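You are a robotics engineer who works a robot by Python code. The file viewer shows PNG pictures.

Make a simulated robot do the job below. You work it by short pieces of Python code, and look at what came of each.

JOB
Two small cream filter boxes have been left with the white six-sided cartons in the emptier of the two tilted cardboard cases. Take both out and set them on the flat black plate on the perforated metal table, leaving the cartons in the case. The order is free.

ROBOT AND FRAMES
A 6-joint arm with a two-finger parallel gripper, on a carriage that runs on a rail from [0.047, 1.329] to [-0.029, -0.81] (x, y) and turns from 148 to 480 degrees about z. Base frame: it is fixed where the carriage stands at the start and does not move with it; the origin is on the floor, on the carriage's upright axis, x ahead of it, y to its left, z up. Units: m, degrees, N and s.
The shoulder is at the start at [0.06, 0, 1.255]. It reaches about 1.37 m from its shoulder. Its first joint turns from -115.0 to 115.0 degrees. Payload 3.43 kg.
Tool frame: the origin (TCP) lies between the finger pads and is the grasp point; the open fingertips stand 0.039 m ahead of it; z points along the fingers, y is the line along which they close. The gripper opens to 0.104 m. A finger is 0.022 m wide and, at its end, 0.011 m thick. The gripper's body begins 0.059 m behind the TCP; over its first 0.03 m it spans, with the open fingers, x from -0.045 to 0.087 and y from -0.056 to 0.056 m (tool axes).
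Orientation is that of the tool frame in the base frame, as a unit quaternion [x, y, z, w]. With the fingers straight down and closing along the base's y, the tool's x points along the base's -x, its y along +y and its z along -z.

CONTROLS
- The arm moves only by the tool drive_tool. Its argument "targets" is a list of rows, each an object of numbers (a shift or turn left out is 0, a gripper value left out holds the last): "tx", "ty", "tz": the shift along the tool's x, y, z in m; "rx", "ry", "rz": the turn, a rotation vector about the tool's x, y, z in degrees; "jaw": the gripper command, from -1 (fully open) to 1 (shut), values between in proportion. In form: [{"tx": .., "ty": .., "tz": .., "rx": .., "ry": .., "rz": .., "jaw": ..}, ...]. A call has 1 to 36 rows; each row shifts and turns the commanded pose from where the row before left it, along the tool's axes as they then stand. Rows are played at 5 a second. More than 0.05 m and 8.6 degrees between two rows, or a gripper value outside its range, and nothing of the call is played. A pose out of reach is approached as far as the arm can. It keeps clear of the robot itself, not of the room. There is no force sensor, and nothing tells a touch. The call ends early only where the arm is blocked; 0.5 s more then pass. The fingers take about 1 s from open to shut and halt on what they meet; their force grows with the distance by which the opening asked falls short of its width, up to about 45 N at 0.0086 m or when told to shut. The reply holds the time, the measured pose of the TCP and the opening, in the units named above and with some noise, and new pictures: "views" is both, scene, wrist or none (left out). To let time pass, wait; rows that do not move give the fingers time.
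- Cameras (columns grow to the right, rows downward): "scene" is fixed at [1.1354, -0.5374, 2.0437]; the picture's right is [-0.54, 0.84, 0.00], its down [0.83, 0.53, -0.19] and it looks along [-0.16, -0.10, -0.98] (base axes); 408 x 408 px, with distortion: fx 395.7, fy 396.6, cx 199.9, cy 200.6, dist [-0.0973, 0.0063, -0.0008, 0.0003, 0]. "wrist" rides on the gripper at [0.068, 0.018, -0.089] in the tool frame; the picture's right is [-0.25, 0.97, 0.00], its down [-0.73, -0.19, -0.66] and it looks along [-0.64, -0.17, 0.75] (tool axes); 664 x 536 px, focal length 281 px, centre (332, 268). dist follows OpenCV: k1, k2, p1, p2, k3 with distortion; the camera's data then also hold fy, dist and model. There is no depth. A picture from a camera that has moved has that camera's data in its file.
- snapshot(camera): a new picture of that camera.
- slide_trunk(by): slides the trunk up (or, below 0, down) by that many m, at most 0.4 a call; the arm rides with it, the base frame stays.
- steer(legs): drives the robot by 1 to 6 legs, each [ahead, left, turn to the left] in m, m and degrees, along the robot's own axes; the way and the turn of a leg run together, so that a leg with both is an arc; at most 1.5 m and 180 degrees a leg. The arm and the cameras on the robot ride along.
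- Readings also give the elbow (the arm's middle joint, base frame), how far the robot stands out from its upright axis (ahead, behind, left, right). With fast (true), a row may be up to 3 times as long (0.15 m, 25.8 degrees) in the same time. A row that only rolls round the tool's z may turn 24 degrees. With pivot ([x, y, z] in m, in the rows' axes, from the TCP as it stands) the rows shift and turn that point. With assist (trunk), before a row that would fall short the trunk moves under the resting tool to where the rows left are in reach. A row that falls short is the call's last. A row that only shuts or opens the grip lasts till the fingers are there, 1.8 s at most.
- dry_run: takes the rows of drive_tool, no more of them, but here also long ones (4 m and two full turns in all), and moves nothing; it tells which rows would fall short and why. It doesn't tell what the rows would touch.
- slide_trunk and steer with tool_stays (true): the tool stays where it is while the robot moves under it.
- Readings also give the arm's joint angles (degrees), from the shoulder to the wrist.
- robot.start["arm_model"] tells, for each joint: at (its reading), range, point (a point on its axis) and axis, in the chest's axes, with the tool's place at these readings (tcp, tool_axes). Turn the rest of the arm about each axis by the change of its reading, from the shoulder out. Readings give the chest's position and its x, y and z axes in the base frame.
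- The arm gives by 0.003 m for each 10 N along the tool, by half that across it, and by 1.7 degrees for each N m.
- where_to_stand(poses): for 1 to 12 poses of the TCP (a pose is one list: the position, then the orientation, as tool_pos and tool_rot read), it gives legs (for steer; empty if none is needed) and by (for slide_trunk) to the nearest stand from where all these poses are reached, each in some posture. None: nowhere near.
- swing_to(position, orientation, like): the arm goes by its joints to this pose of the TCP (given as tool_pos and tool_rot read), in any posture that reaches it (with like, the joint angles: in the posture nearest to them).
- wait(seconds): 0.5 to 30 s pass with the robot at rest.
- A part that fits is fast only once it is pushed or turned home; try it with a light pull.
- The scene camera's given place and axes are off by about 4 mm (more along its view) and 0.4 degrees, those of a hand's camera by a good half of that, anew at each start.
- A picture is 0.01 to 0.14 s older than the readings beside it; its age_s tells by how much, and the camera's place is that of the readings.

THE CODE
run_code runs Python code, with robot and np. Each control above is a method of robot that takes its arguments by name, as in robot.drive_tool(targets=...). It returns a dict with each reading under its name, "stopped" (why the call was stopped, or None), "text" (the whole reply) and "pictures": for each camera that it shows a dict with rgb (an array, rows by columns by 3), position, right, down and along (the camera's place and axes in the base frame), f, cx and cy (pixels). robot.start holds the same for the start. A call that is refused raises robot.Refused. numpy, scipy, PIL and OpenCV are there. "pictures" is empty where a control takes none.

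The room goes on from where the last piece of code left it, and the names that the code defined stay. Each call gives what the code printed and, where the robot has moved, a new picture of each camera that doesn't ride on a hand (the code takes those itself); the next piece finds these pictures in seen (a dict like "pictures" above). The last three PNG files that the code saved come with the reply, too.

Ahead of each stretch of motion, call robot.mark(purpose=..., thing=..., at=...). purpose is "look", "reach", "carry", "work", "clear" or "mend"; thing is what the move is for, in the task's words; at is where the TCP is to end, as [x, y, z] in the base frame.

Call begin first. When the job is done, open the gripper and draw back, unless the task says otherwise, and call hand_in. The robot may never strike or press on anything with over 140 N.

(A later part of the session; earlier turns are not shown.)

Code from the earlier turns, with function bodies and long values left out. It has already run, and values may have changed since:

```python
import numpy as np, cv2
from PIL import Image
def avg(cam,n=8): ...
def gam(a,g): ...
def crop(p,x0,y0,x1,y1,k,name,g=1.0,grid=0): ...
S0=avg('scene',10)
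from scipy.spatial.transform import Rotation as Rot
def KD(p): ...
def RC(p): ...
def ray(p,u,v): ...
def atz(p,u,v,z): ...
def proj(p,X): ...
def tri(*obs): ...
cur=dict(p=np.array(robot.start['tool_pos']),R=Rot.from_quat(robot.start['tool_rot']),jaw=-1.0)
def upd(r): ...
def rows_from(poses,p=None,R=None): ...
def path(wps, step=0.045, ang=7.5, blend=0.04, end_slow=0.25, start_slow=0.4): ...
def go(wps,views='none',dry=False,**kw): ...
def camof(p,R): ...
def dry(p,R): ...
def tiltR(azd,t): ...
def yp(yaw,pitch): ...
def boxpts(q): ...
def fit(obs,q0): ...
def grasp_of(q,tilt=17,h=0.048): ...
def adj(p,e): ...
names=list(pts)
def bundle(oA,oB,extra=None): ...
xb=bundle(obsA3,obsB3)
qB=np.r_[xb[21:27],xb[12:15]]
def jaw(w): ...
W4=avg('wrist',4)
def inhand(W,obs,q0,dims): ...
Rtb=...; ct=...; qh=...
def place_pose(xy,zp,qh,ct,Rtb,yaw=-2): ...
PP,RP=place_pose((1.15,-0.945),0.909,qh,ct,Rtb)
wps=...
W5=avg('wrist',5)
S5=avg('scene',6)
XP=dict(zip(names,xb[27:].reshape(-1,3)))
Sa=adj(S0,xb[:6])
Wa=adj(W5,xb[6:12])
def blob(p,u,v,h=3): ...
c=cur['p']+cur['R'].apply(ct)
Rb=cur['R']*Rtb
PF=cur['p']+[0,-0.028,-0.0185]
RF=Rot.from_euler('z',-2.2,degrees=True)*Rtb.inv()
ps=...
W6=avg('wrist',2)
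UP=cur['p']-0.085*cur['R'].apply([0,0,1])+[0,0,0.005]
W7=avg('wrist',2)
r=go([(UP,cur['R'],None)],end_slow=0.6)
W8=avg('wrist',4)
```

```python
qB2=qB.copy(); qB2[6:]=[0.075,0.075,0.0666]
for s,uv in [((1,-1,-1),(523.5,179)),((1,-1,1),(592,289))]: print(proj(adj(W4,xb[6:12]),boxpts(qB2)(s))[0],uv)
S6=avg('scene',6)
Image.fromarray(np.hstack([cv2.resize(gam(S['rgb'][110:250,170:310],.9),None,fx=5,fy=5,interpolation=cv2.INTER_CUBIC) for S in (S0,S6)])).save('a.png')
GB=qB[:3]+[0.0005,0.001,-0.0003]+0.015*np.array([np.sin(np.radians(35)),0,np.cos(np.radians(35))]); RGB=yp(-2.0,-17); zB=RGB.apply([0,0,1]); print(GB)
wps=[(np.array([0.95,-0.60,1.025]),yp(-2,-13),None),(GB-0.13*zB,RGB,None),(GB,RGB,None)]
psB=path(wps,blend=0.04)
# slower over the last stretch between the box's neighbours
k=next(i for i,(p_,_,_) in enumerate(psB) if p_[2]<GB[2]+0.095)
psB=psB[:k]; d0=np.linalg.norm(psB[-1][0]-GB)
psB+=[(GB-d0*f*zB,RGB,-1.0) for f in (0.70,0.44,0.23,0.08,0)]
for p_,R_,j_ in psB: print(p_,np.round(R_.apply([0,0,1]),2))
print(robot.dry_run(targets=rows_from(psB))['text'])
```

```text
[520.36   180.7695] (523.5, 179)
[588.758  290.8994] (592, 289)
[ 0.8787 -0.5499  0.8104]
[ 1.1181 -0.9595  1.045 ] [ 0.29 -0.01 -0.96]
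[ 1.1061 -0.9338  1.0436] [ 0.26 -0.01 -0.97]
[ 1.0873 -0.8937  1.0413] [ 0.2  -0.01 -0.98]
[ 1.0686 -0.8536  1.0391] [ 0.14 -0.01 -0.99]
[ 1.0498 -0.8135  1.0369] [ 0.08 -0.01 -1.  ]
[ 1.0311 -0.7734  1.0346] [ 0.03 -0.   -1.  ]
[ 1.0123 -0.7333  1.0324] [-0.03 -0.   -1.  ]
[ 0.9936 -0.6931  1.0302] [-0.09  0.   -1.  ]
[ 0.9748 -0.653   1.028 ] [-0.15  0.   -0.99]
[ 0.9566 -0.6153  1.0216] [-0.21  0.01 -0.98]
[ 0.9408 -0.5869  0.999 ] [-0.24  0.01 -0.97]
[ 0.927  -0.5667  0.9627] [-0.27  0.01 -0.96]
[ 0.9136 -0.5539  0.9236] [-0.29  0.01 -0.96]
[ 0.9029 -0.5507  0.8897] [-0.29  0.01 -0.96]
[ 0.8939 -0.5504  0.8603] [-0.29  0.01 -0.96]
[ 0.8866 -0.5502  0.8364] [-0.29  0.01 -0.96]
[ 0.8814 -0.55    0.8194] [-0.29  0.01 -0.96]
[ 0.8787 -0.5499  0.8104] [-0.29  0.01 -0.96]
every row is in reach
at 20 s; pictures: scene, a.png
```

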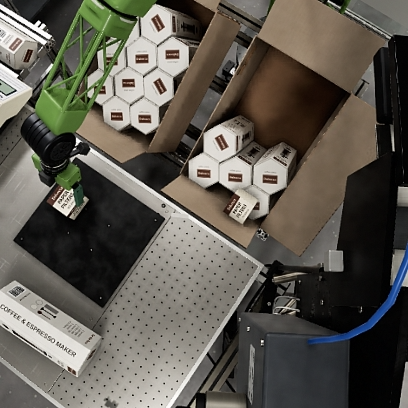

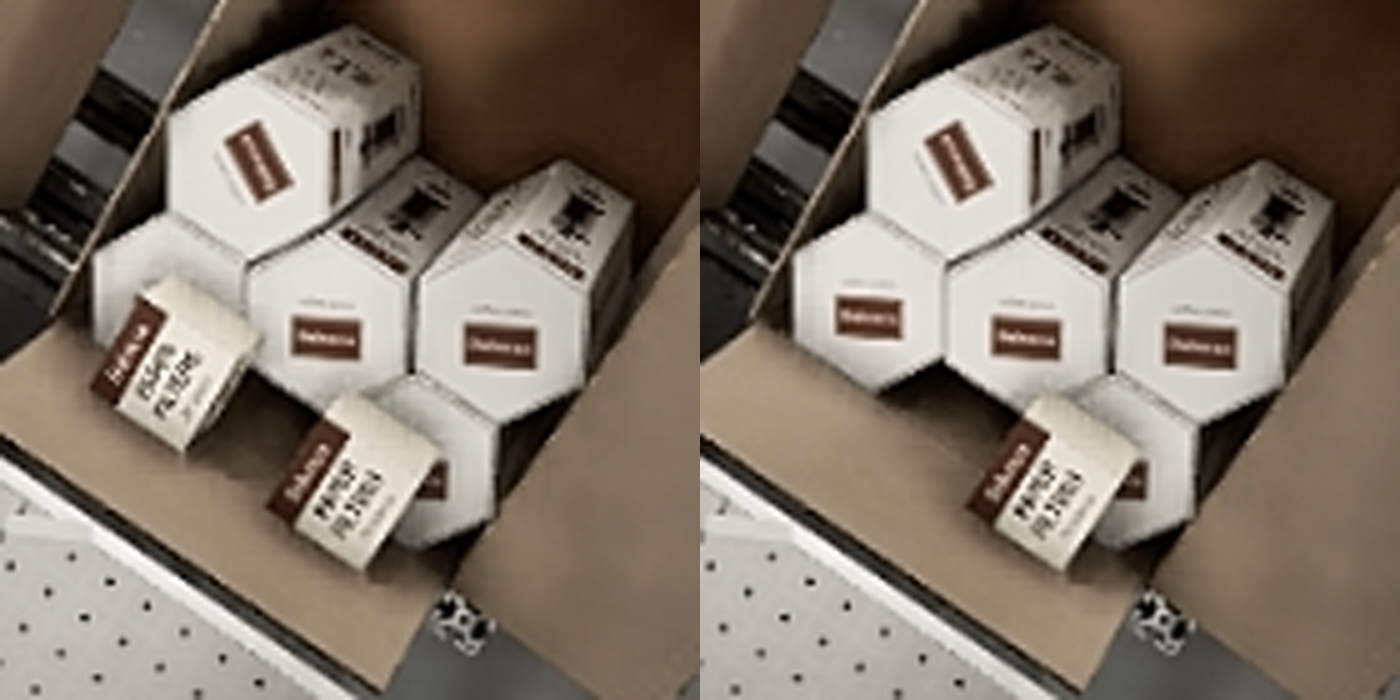

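```python
robot.mark(purpose='reach',thing='second cream filter box',at=GB.tolist())
r=robot.drive_tool(targets=rows_from(psB)+[dict(jaw=jaw(0.0675))]); upd(r); cur['jaw']=jaw(0.0675); print(r['stopped'],r['text']); print(cur['p']-GB)
W9=avg('wrist',4); a=crop(W9,0,0,664,460,2,'a.png',0.85,20)
```

```text
None time: 25.0
tool_pos: [0.8787, -0.5474, 0.8074]
tool_rot: [0.018, 0.989, 0.005, -0.147]
opening: 0.074
joint angles: [-12.0, 74.2, 0.0, 77.9, 6.6, 44.3, 9.8]
elbow: [0.6903, -0.6118, 1.3992]
joints allow a turn about the tool's z of: [160.0, -180.0]
trunk travel left (down, up): [-0.87, 0.12]
robot x, y, heading: [-0.0254, -0.7646, 1.2]
stands out: [1.035, 0.301, 2.33, 0.281]
chest position: [-0.0273, -0.7664, 1.255]
chest axes: [[0.9998, 0.0218, 0.0], [-0.0218, 0.9998, 0.0], [0.0, 0.0, 1.0]]
[ 0.      0.0025 -0.003 ]
at 25 s; pictures: scene, a.png
```

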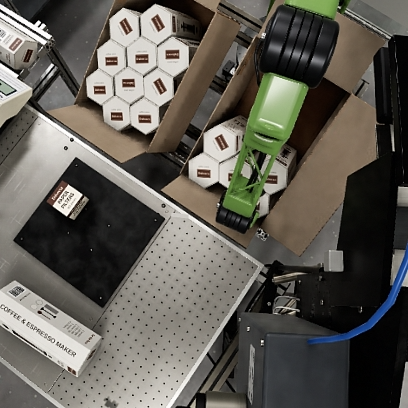

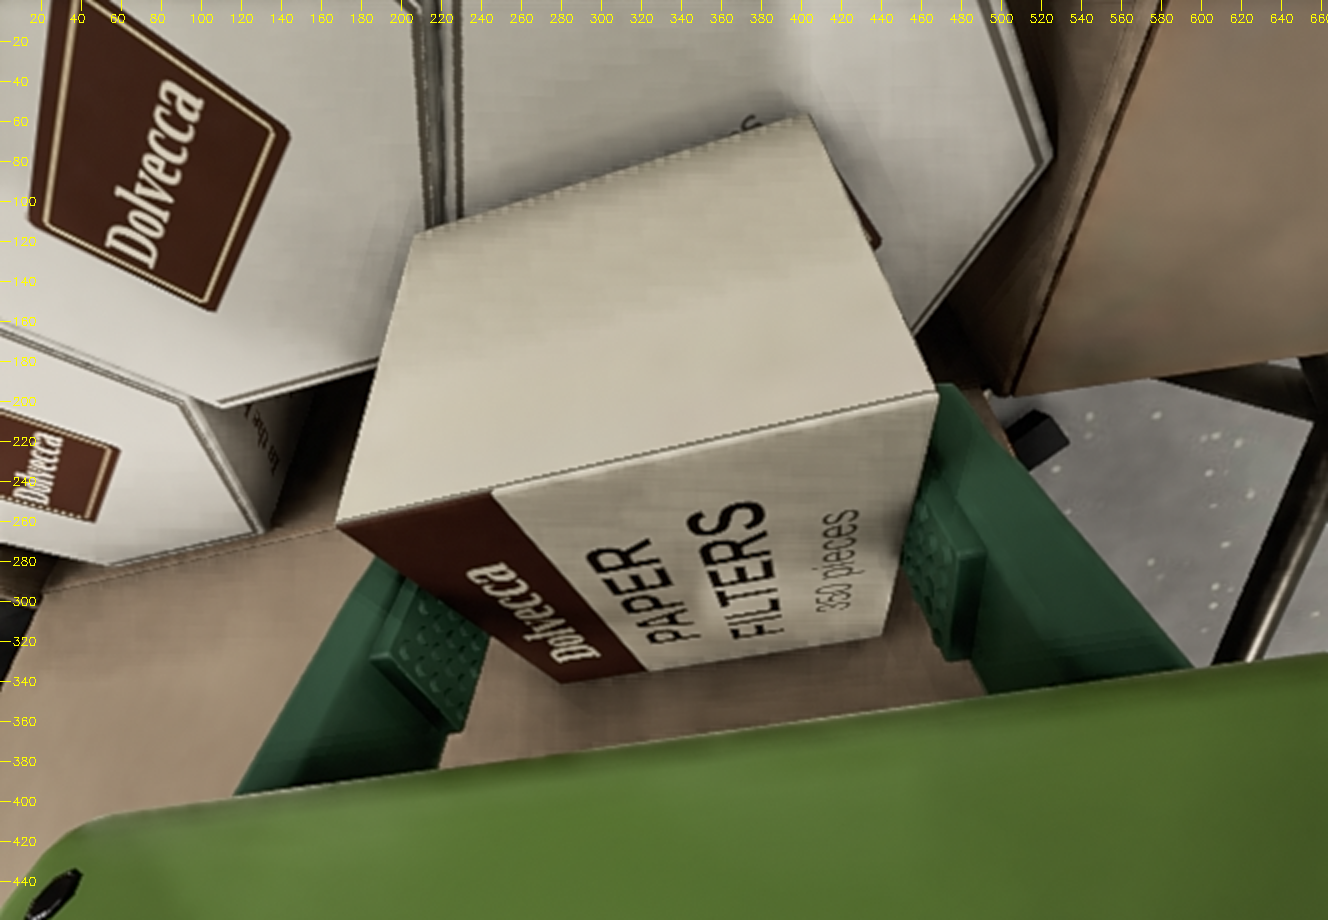

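```python
o9=[((-1,-1,-1),(206.5,116)),((-1,-1,1),(167,261.3)),((-1,1,-1),(403.5,55)),((-1,1,1),(467.5,195)),((1,-1,1),(279,341)),((1,1,1),(439.8,317))]
qh2,ct2,Rtb2=inhand(W9,o9,qB,[0.075,0.075,0.0666])
PP2,RP2=place_pose((1.15,-0.79),0.9105,qh2,ct2,Rtb2); print(PP2,RP2.apply([0,0,1]))
wps=[(cur['p']+[0,0,0.07],cur['R'],None),(np.array([0.905,-0.575,1.025]),yp(-2,-10),None),(np.array([PP2[0]-0.012,PP2[1]+0.01,1.03]),RP2,None),(PP2+[0,0,0.018],RP2,None)]
d=go(wps,dry=True,blend=0.05)
if 'every row' in d['text'] and abs(qh2[8]-0.0666)<0.002:
    robot.mark(purpose='carry',thing='second cream filter box',at=PP2.tolist())
    r=go(wps,blend=0.05)
    W10=avg('wrist',4); a=crop(W10,0,0,664,460,2,'a.png',0.7,20)
    c=cur['p']+cur['R'].apply(ct2); print(c,(cur['R']*Rtb2).as_euler('ZYX',degrees=True),'bottom',c[2]-qh2[8]/2)
```

```text
c [ 0.8693 -0.5454  0.7977] [-2.1029 34.6103  0.1927] dims [0.0749 0.075  0.0671] rms 0.33941942490317734
centre in tool [0.0062 0.0016 0.0121]
[ 1.1522 -0.7916  0.9574] [ 0.3038 -0.0093 -0.9527]
15 every row is in reach
15 rows; stopped: None
time: 29.0
tool_pos: [1.1538, -0.7893, 0.9772]
tool_rot: [0.014, 0.988, -0.002, 0.156]
opening: 0.074
joint angles: [2.5, 71.1, 0.0, 57.8, -0.2, 33.2, 0.5]
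elbow: [0.6997, -0.7793, 1.4347]
joints allow a turn about the tool's z of: [170.0, -170.0]
trunk travel left (down, up): [-0.87, 0.12]
robot x, y, heading: [-0.0254, -0.7646, 1.2]
stands out: [1.203, 0.301, 2.33, 0.281]
chest position: [-0.0273, -0.7664, 1.255]
chest axes: [[0.9998, 0.0218, -0.0001], [-0.0218, 0.9998, -0.0001], [0.0001, 0.0001, 1.0]]
[ 1.1516 -0.7877  0.9638] [-1.7519 -0.2482 -0.012 ] bottom 0.9302700181508057
at 29 s; pictures: scene, a.png
```

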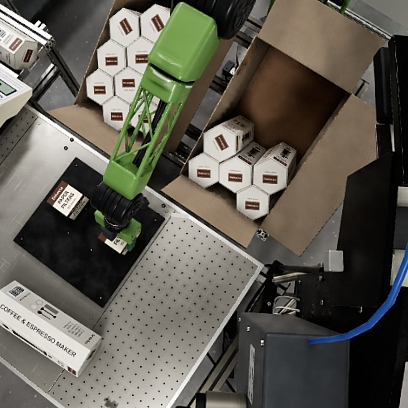

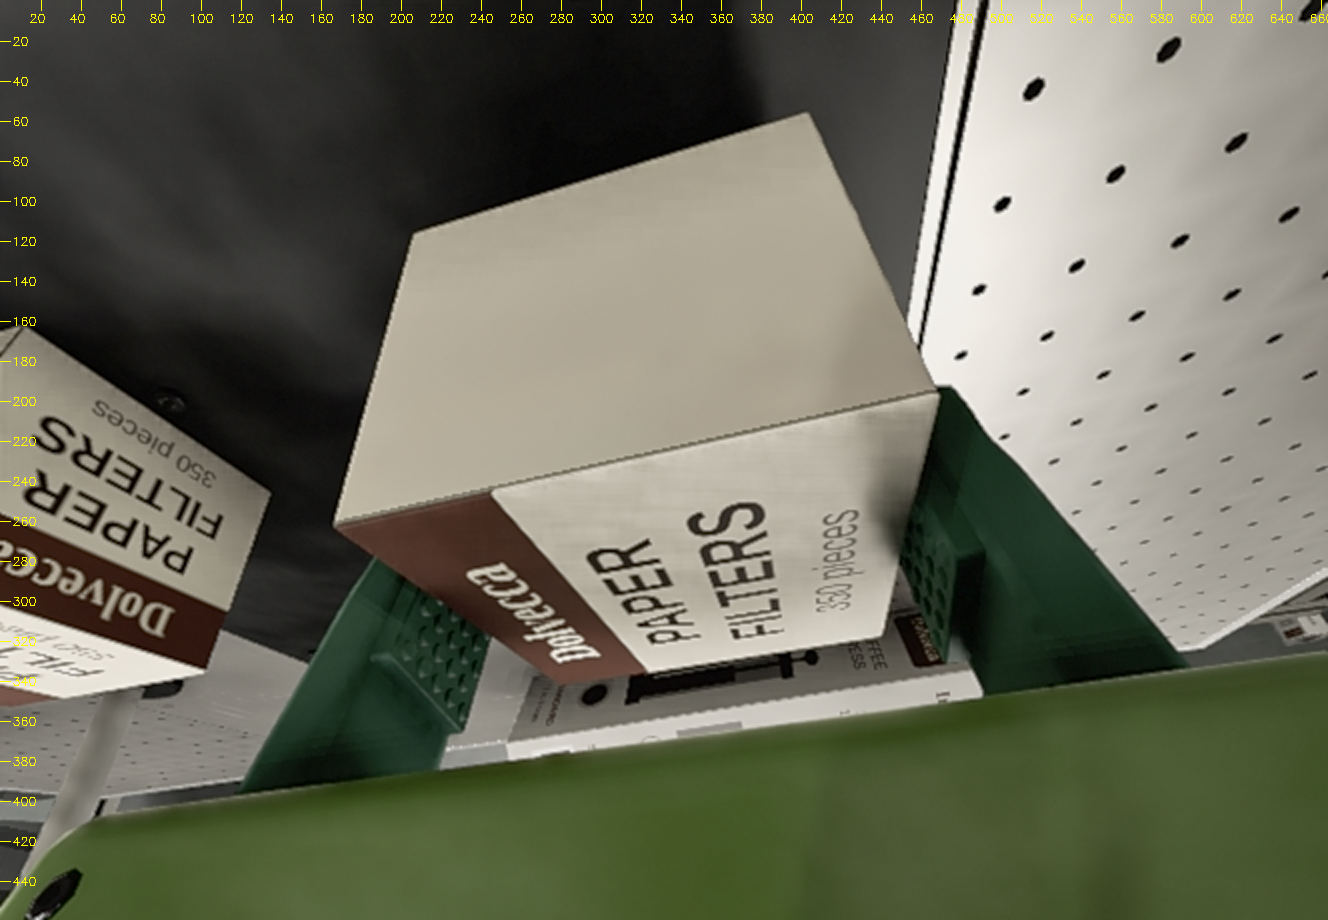

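```python
PF2=cur['p']+[0,-0.001,-0.0196]; Rn=cur['R']
robot.mark(purpose='carry',thing='second cream filter box',at=PF2.tolist())
ps=[(cur['p']+[0,-0.0005,-0.009],Rn,None),(cur['p']+[0,-0.001,-0.016],Rn,None),(PF2,Rn,None)]
r=robot.drive_tool(targets=rows_from(ps)); upd(r); print(r['stopped'],cur['p']-PF2,r['opening'])
W11=avg('wrist',2)
z_=cur['R'].apply([0,0,1]); UP1=cur['p']-0.08*z_; UP2=UP1+[-0.06,0,0.075]
robot.mark(purpose='clear',thing='second cream filter box',at=UP2.tolist())
r=robot.drive_tool(targets=[dict(jaw=-1.0)]); upd(r); cur['jaw']=-1.0; print(r['opening'])
W12=avg('wrist',2)
r=go([(UP1,cur['R'],None),(UP2,cur['R'],None)])
W13=avg('wrist',4); S7=avg('scene',6)
Image.fromarray(np.hstack([gam(W11['rgb'],.7),gam(W12['rgb'],.7)])).save('a.png')
crop(W13,0,0,664,460,2,'b.png',0.7)
Image.fromarray(np.hstack([cv2.resize(gam(S['rgb'],.8),None,fx=2,fy=2,interpolation=cv2.INTER_CUBIC) for S in (S0,S7)])).save('c.png')
```

```text
None [-0.0013  0.      0.001 ] 0.074
0.104
6 rows; stopped: None
time: 32.5
tool_pos: [1.0711, -0.7909, 1.1116]
tool_rot: [0.013, 0.988, -0.002, 0.156]
opening: 0.104
joint angles: [2.7, 56.8, 0.0, 76.0, -0.1, 29.2, 0.2]
elbow: [0.6335, -0.781, 1.5961]
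joints allow a turn about the tool's z of: [170.0, -170.0]
trunk travel left (down, up): [-0.87, 0.12]
robot x, y, heading: [-0.0254, -0.7646, 1.2]
stands out: [1.122, 0.301, 2.33, 0.281]
chest position: [-0.0272, -0.7669, 1.2557]
chest axes: [[0.9998, 0.0217, 0.0002], [-0.0217, 0.9998, 0.0], [-0.0002, 0.0, 1.0]]
at 33 s; pictures: scene, a.png, b.png, c.png
```

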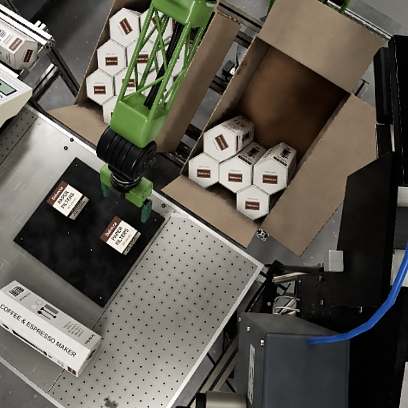

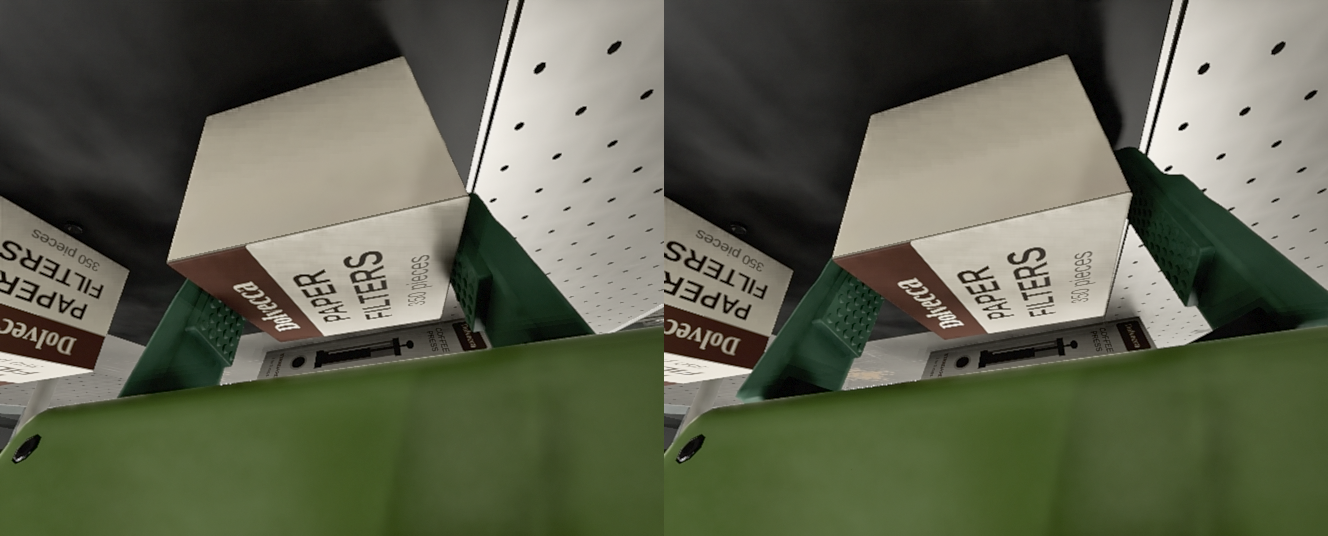

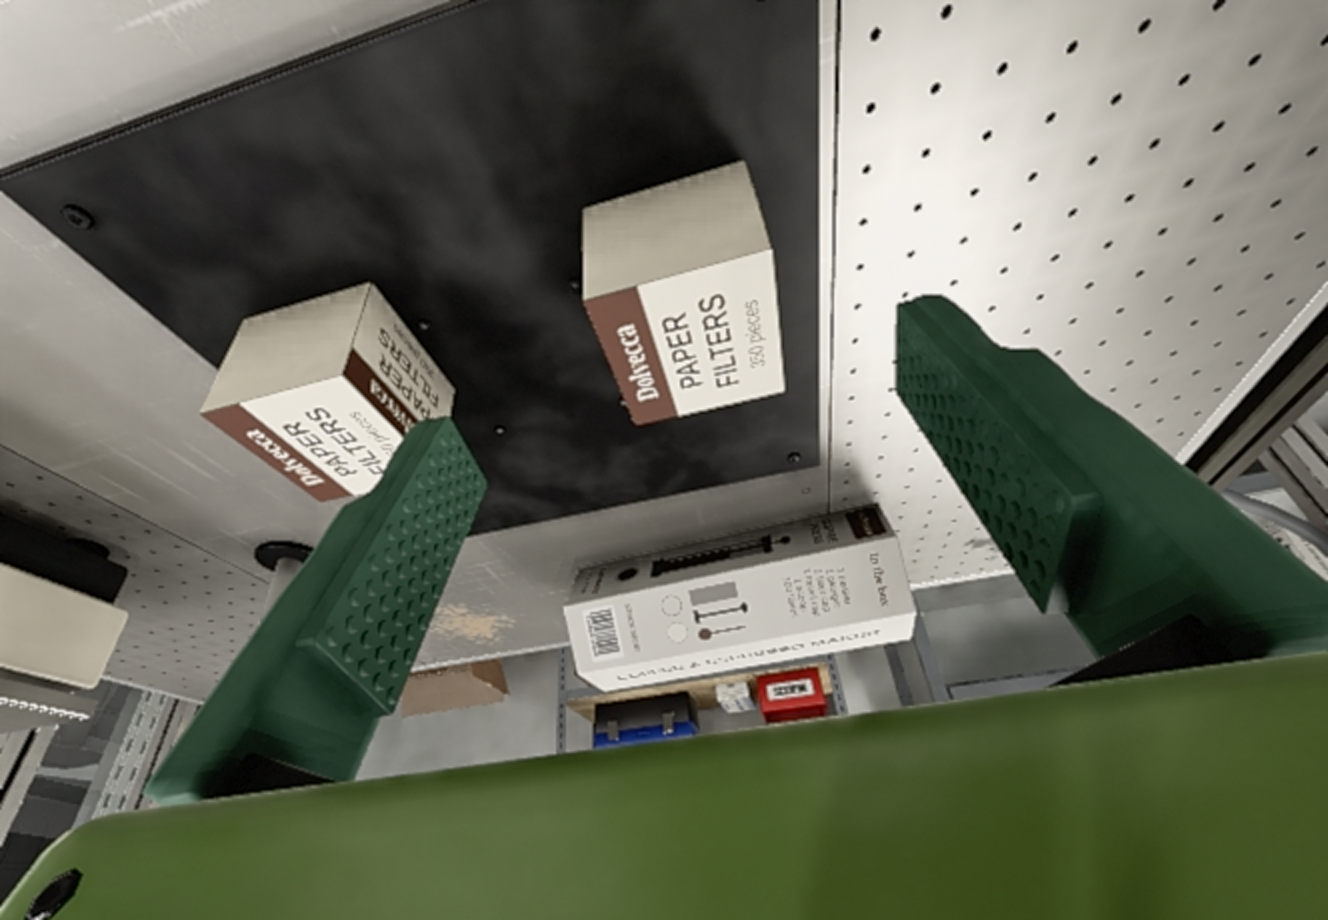

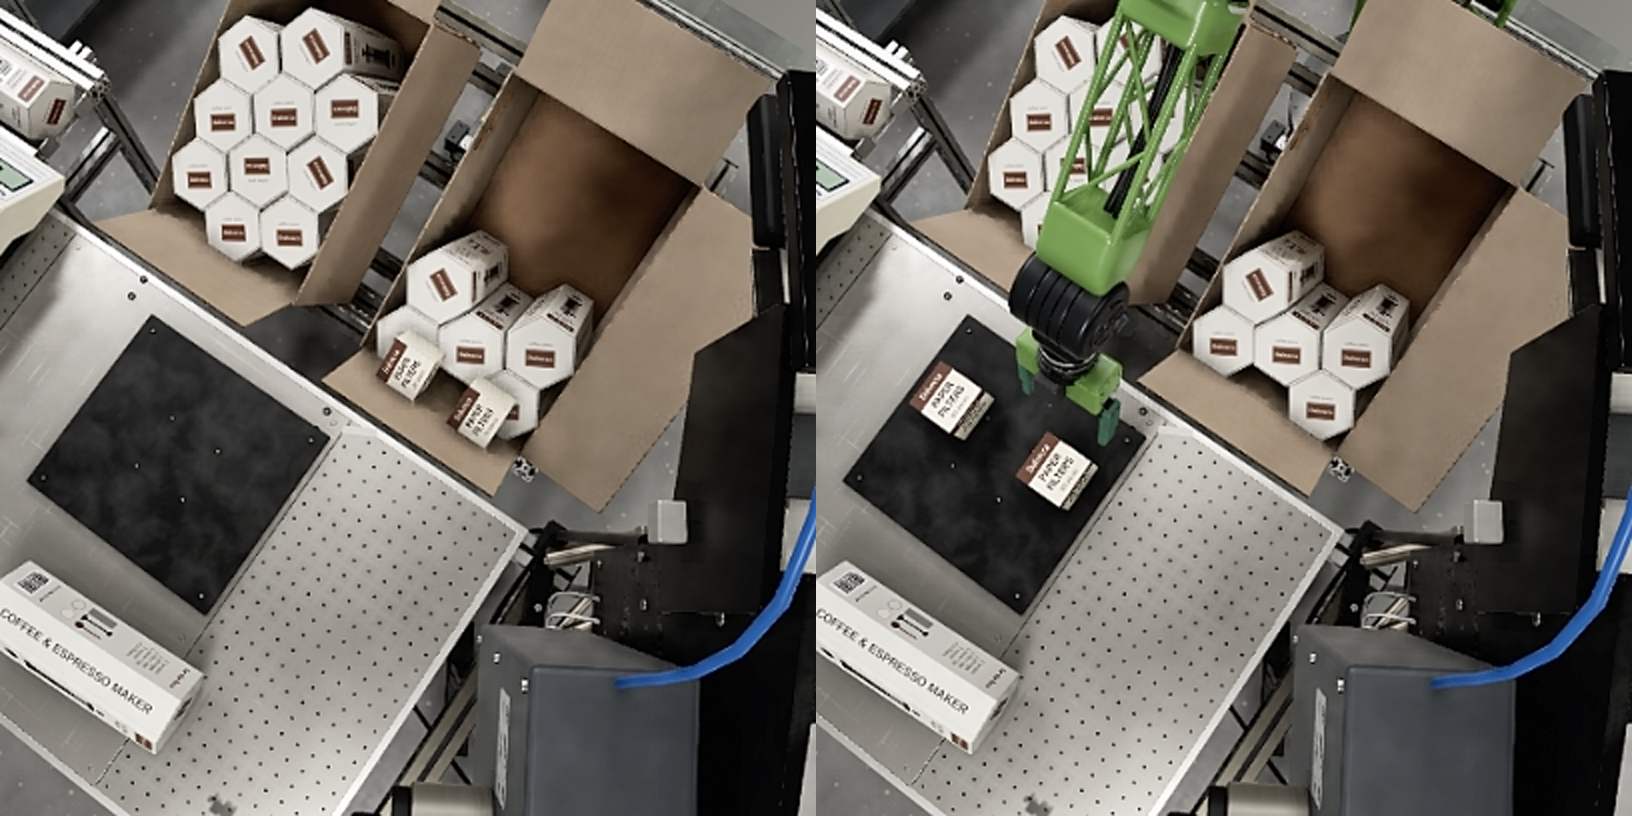

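Request:
hand_in()

```text
Handed in.
```

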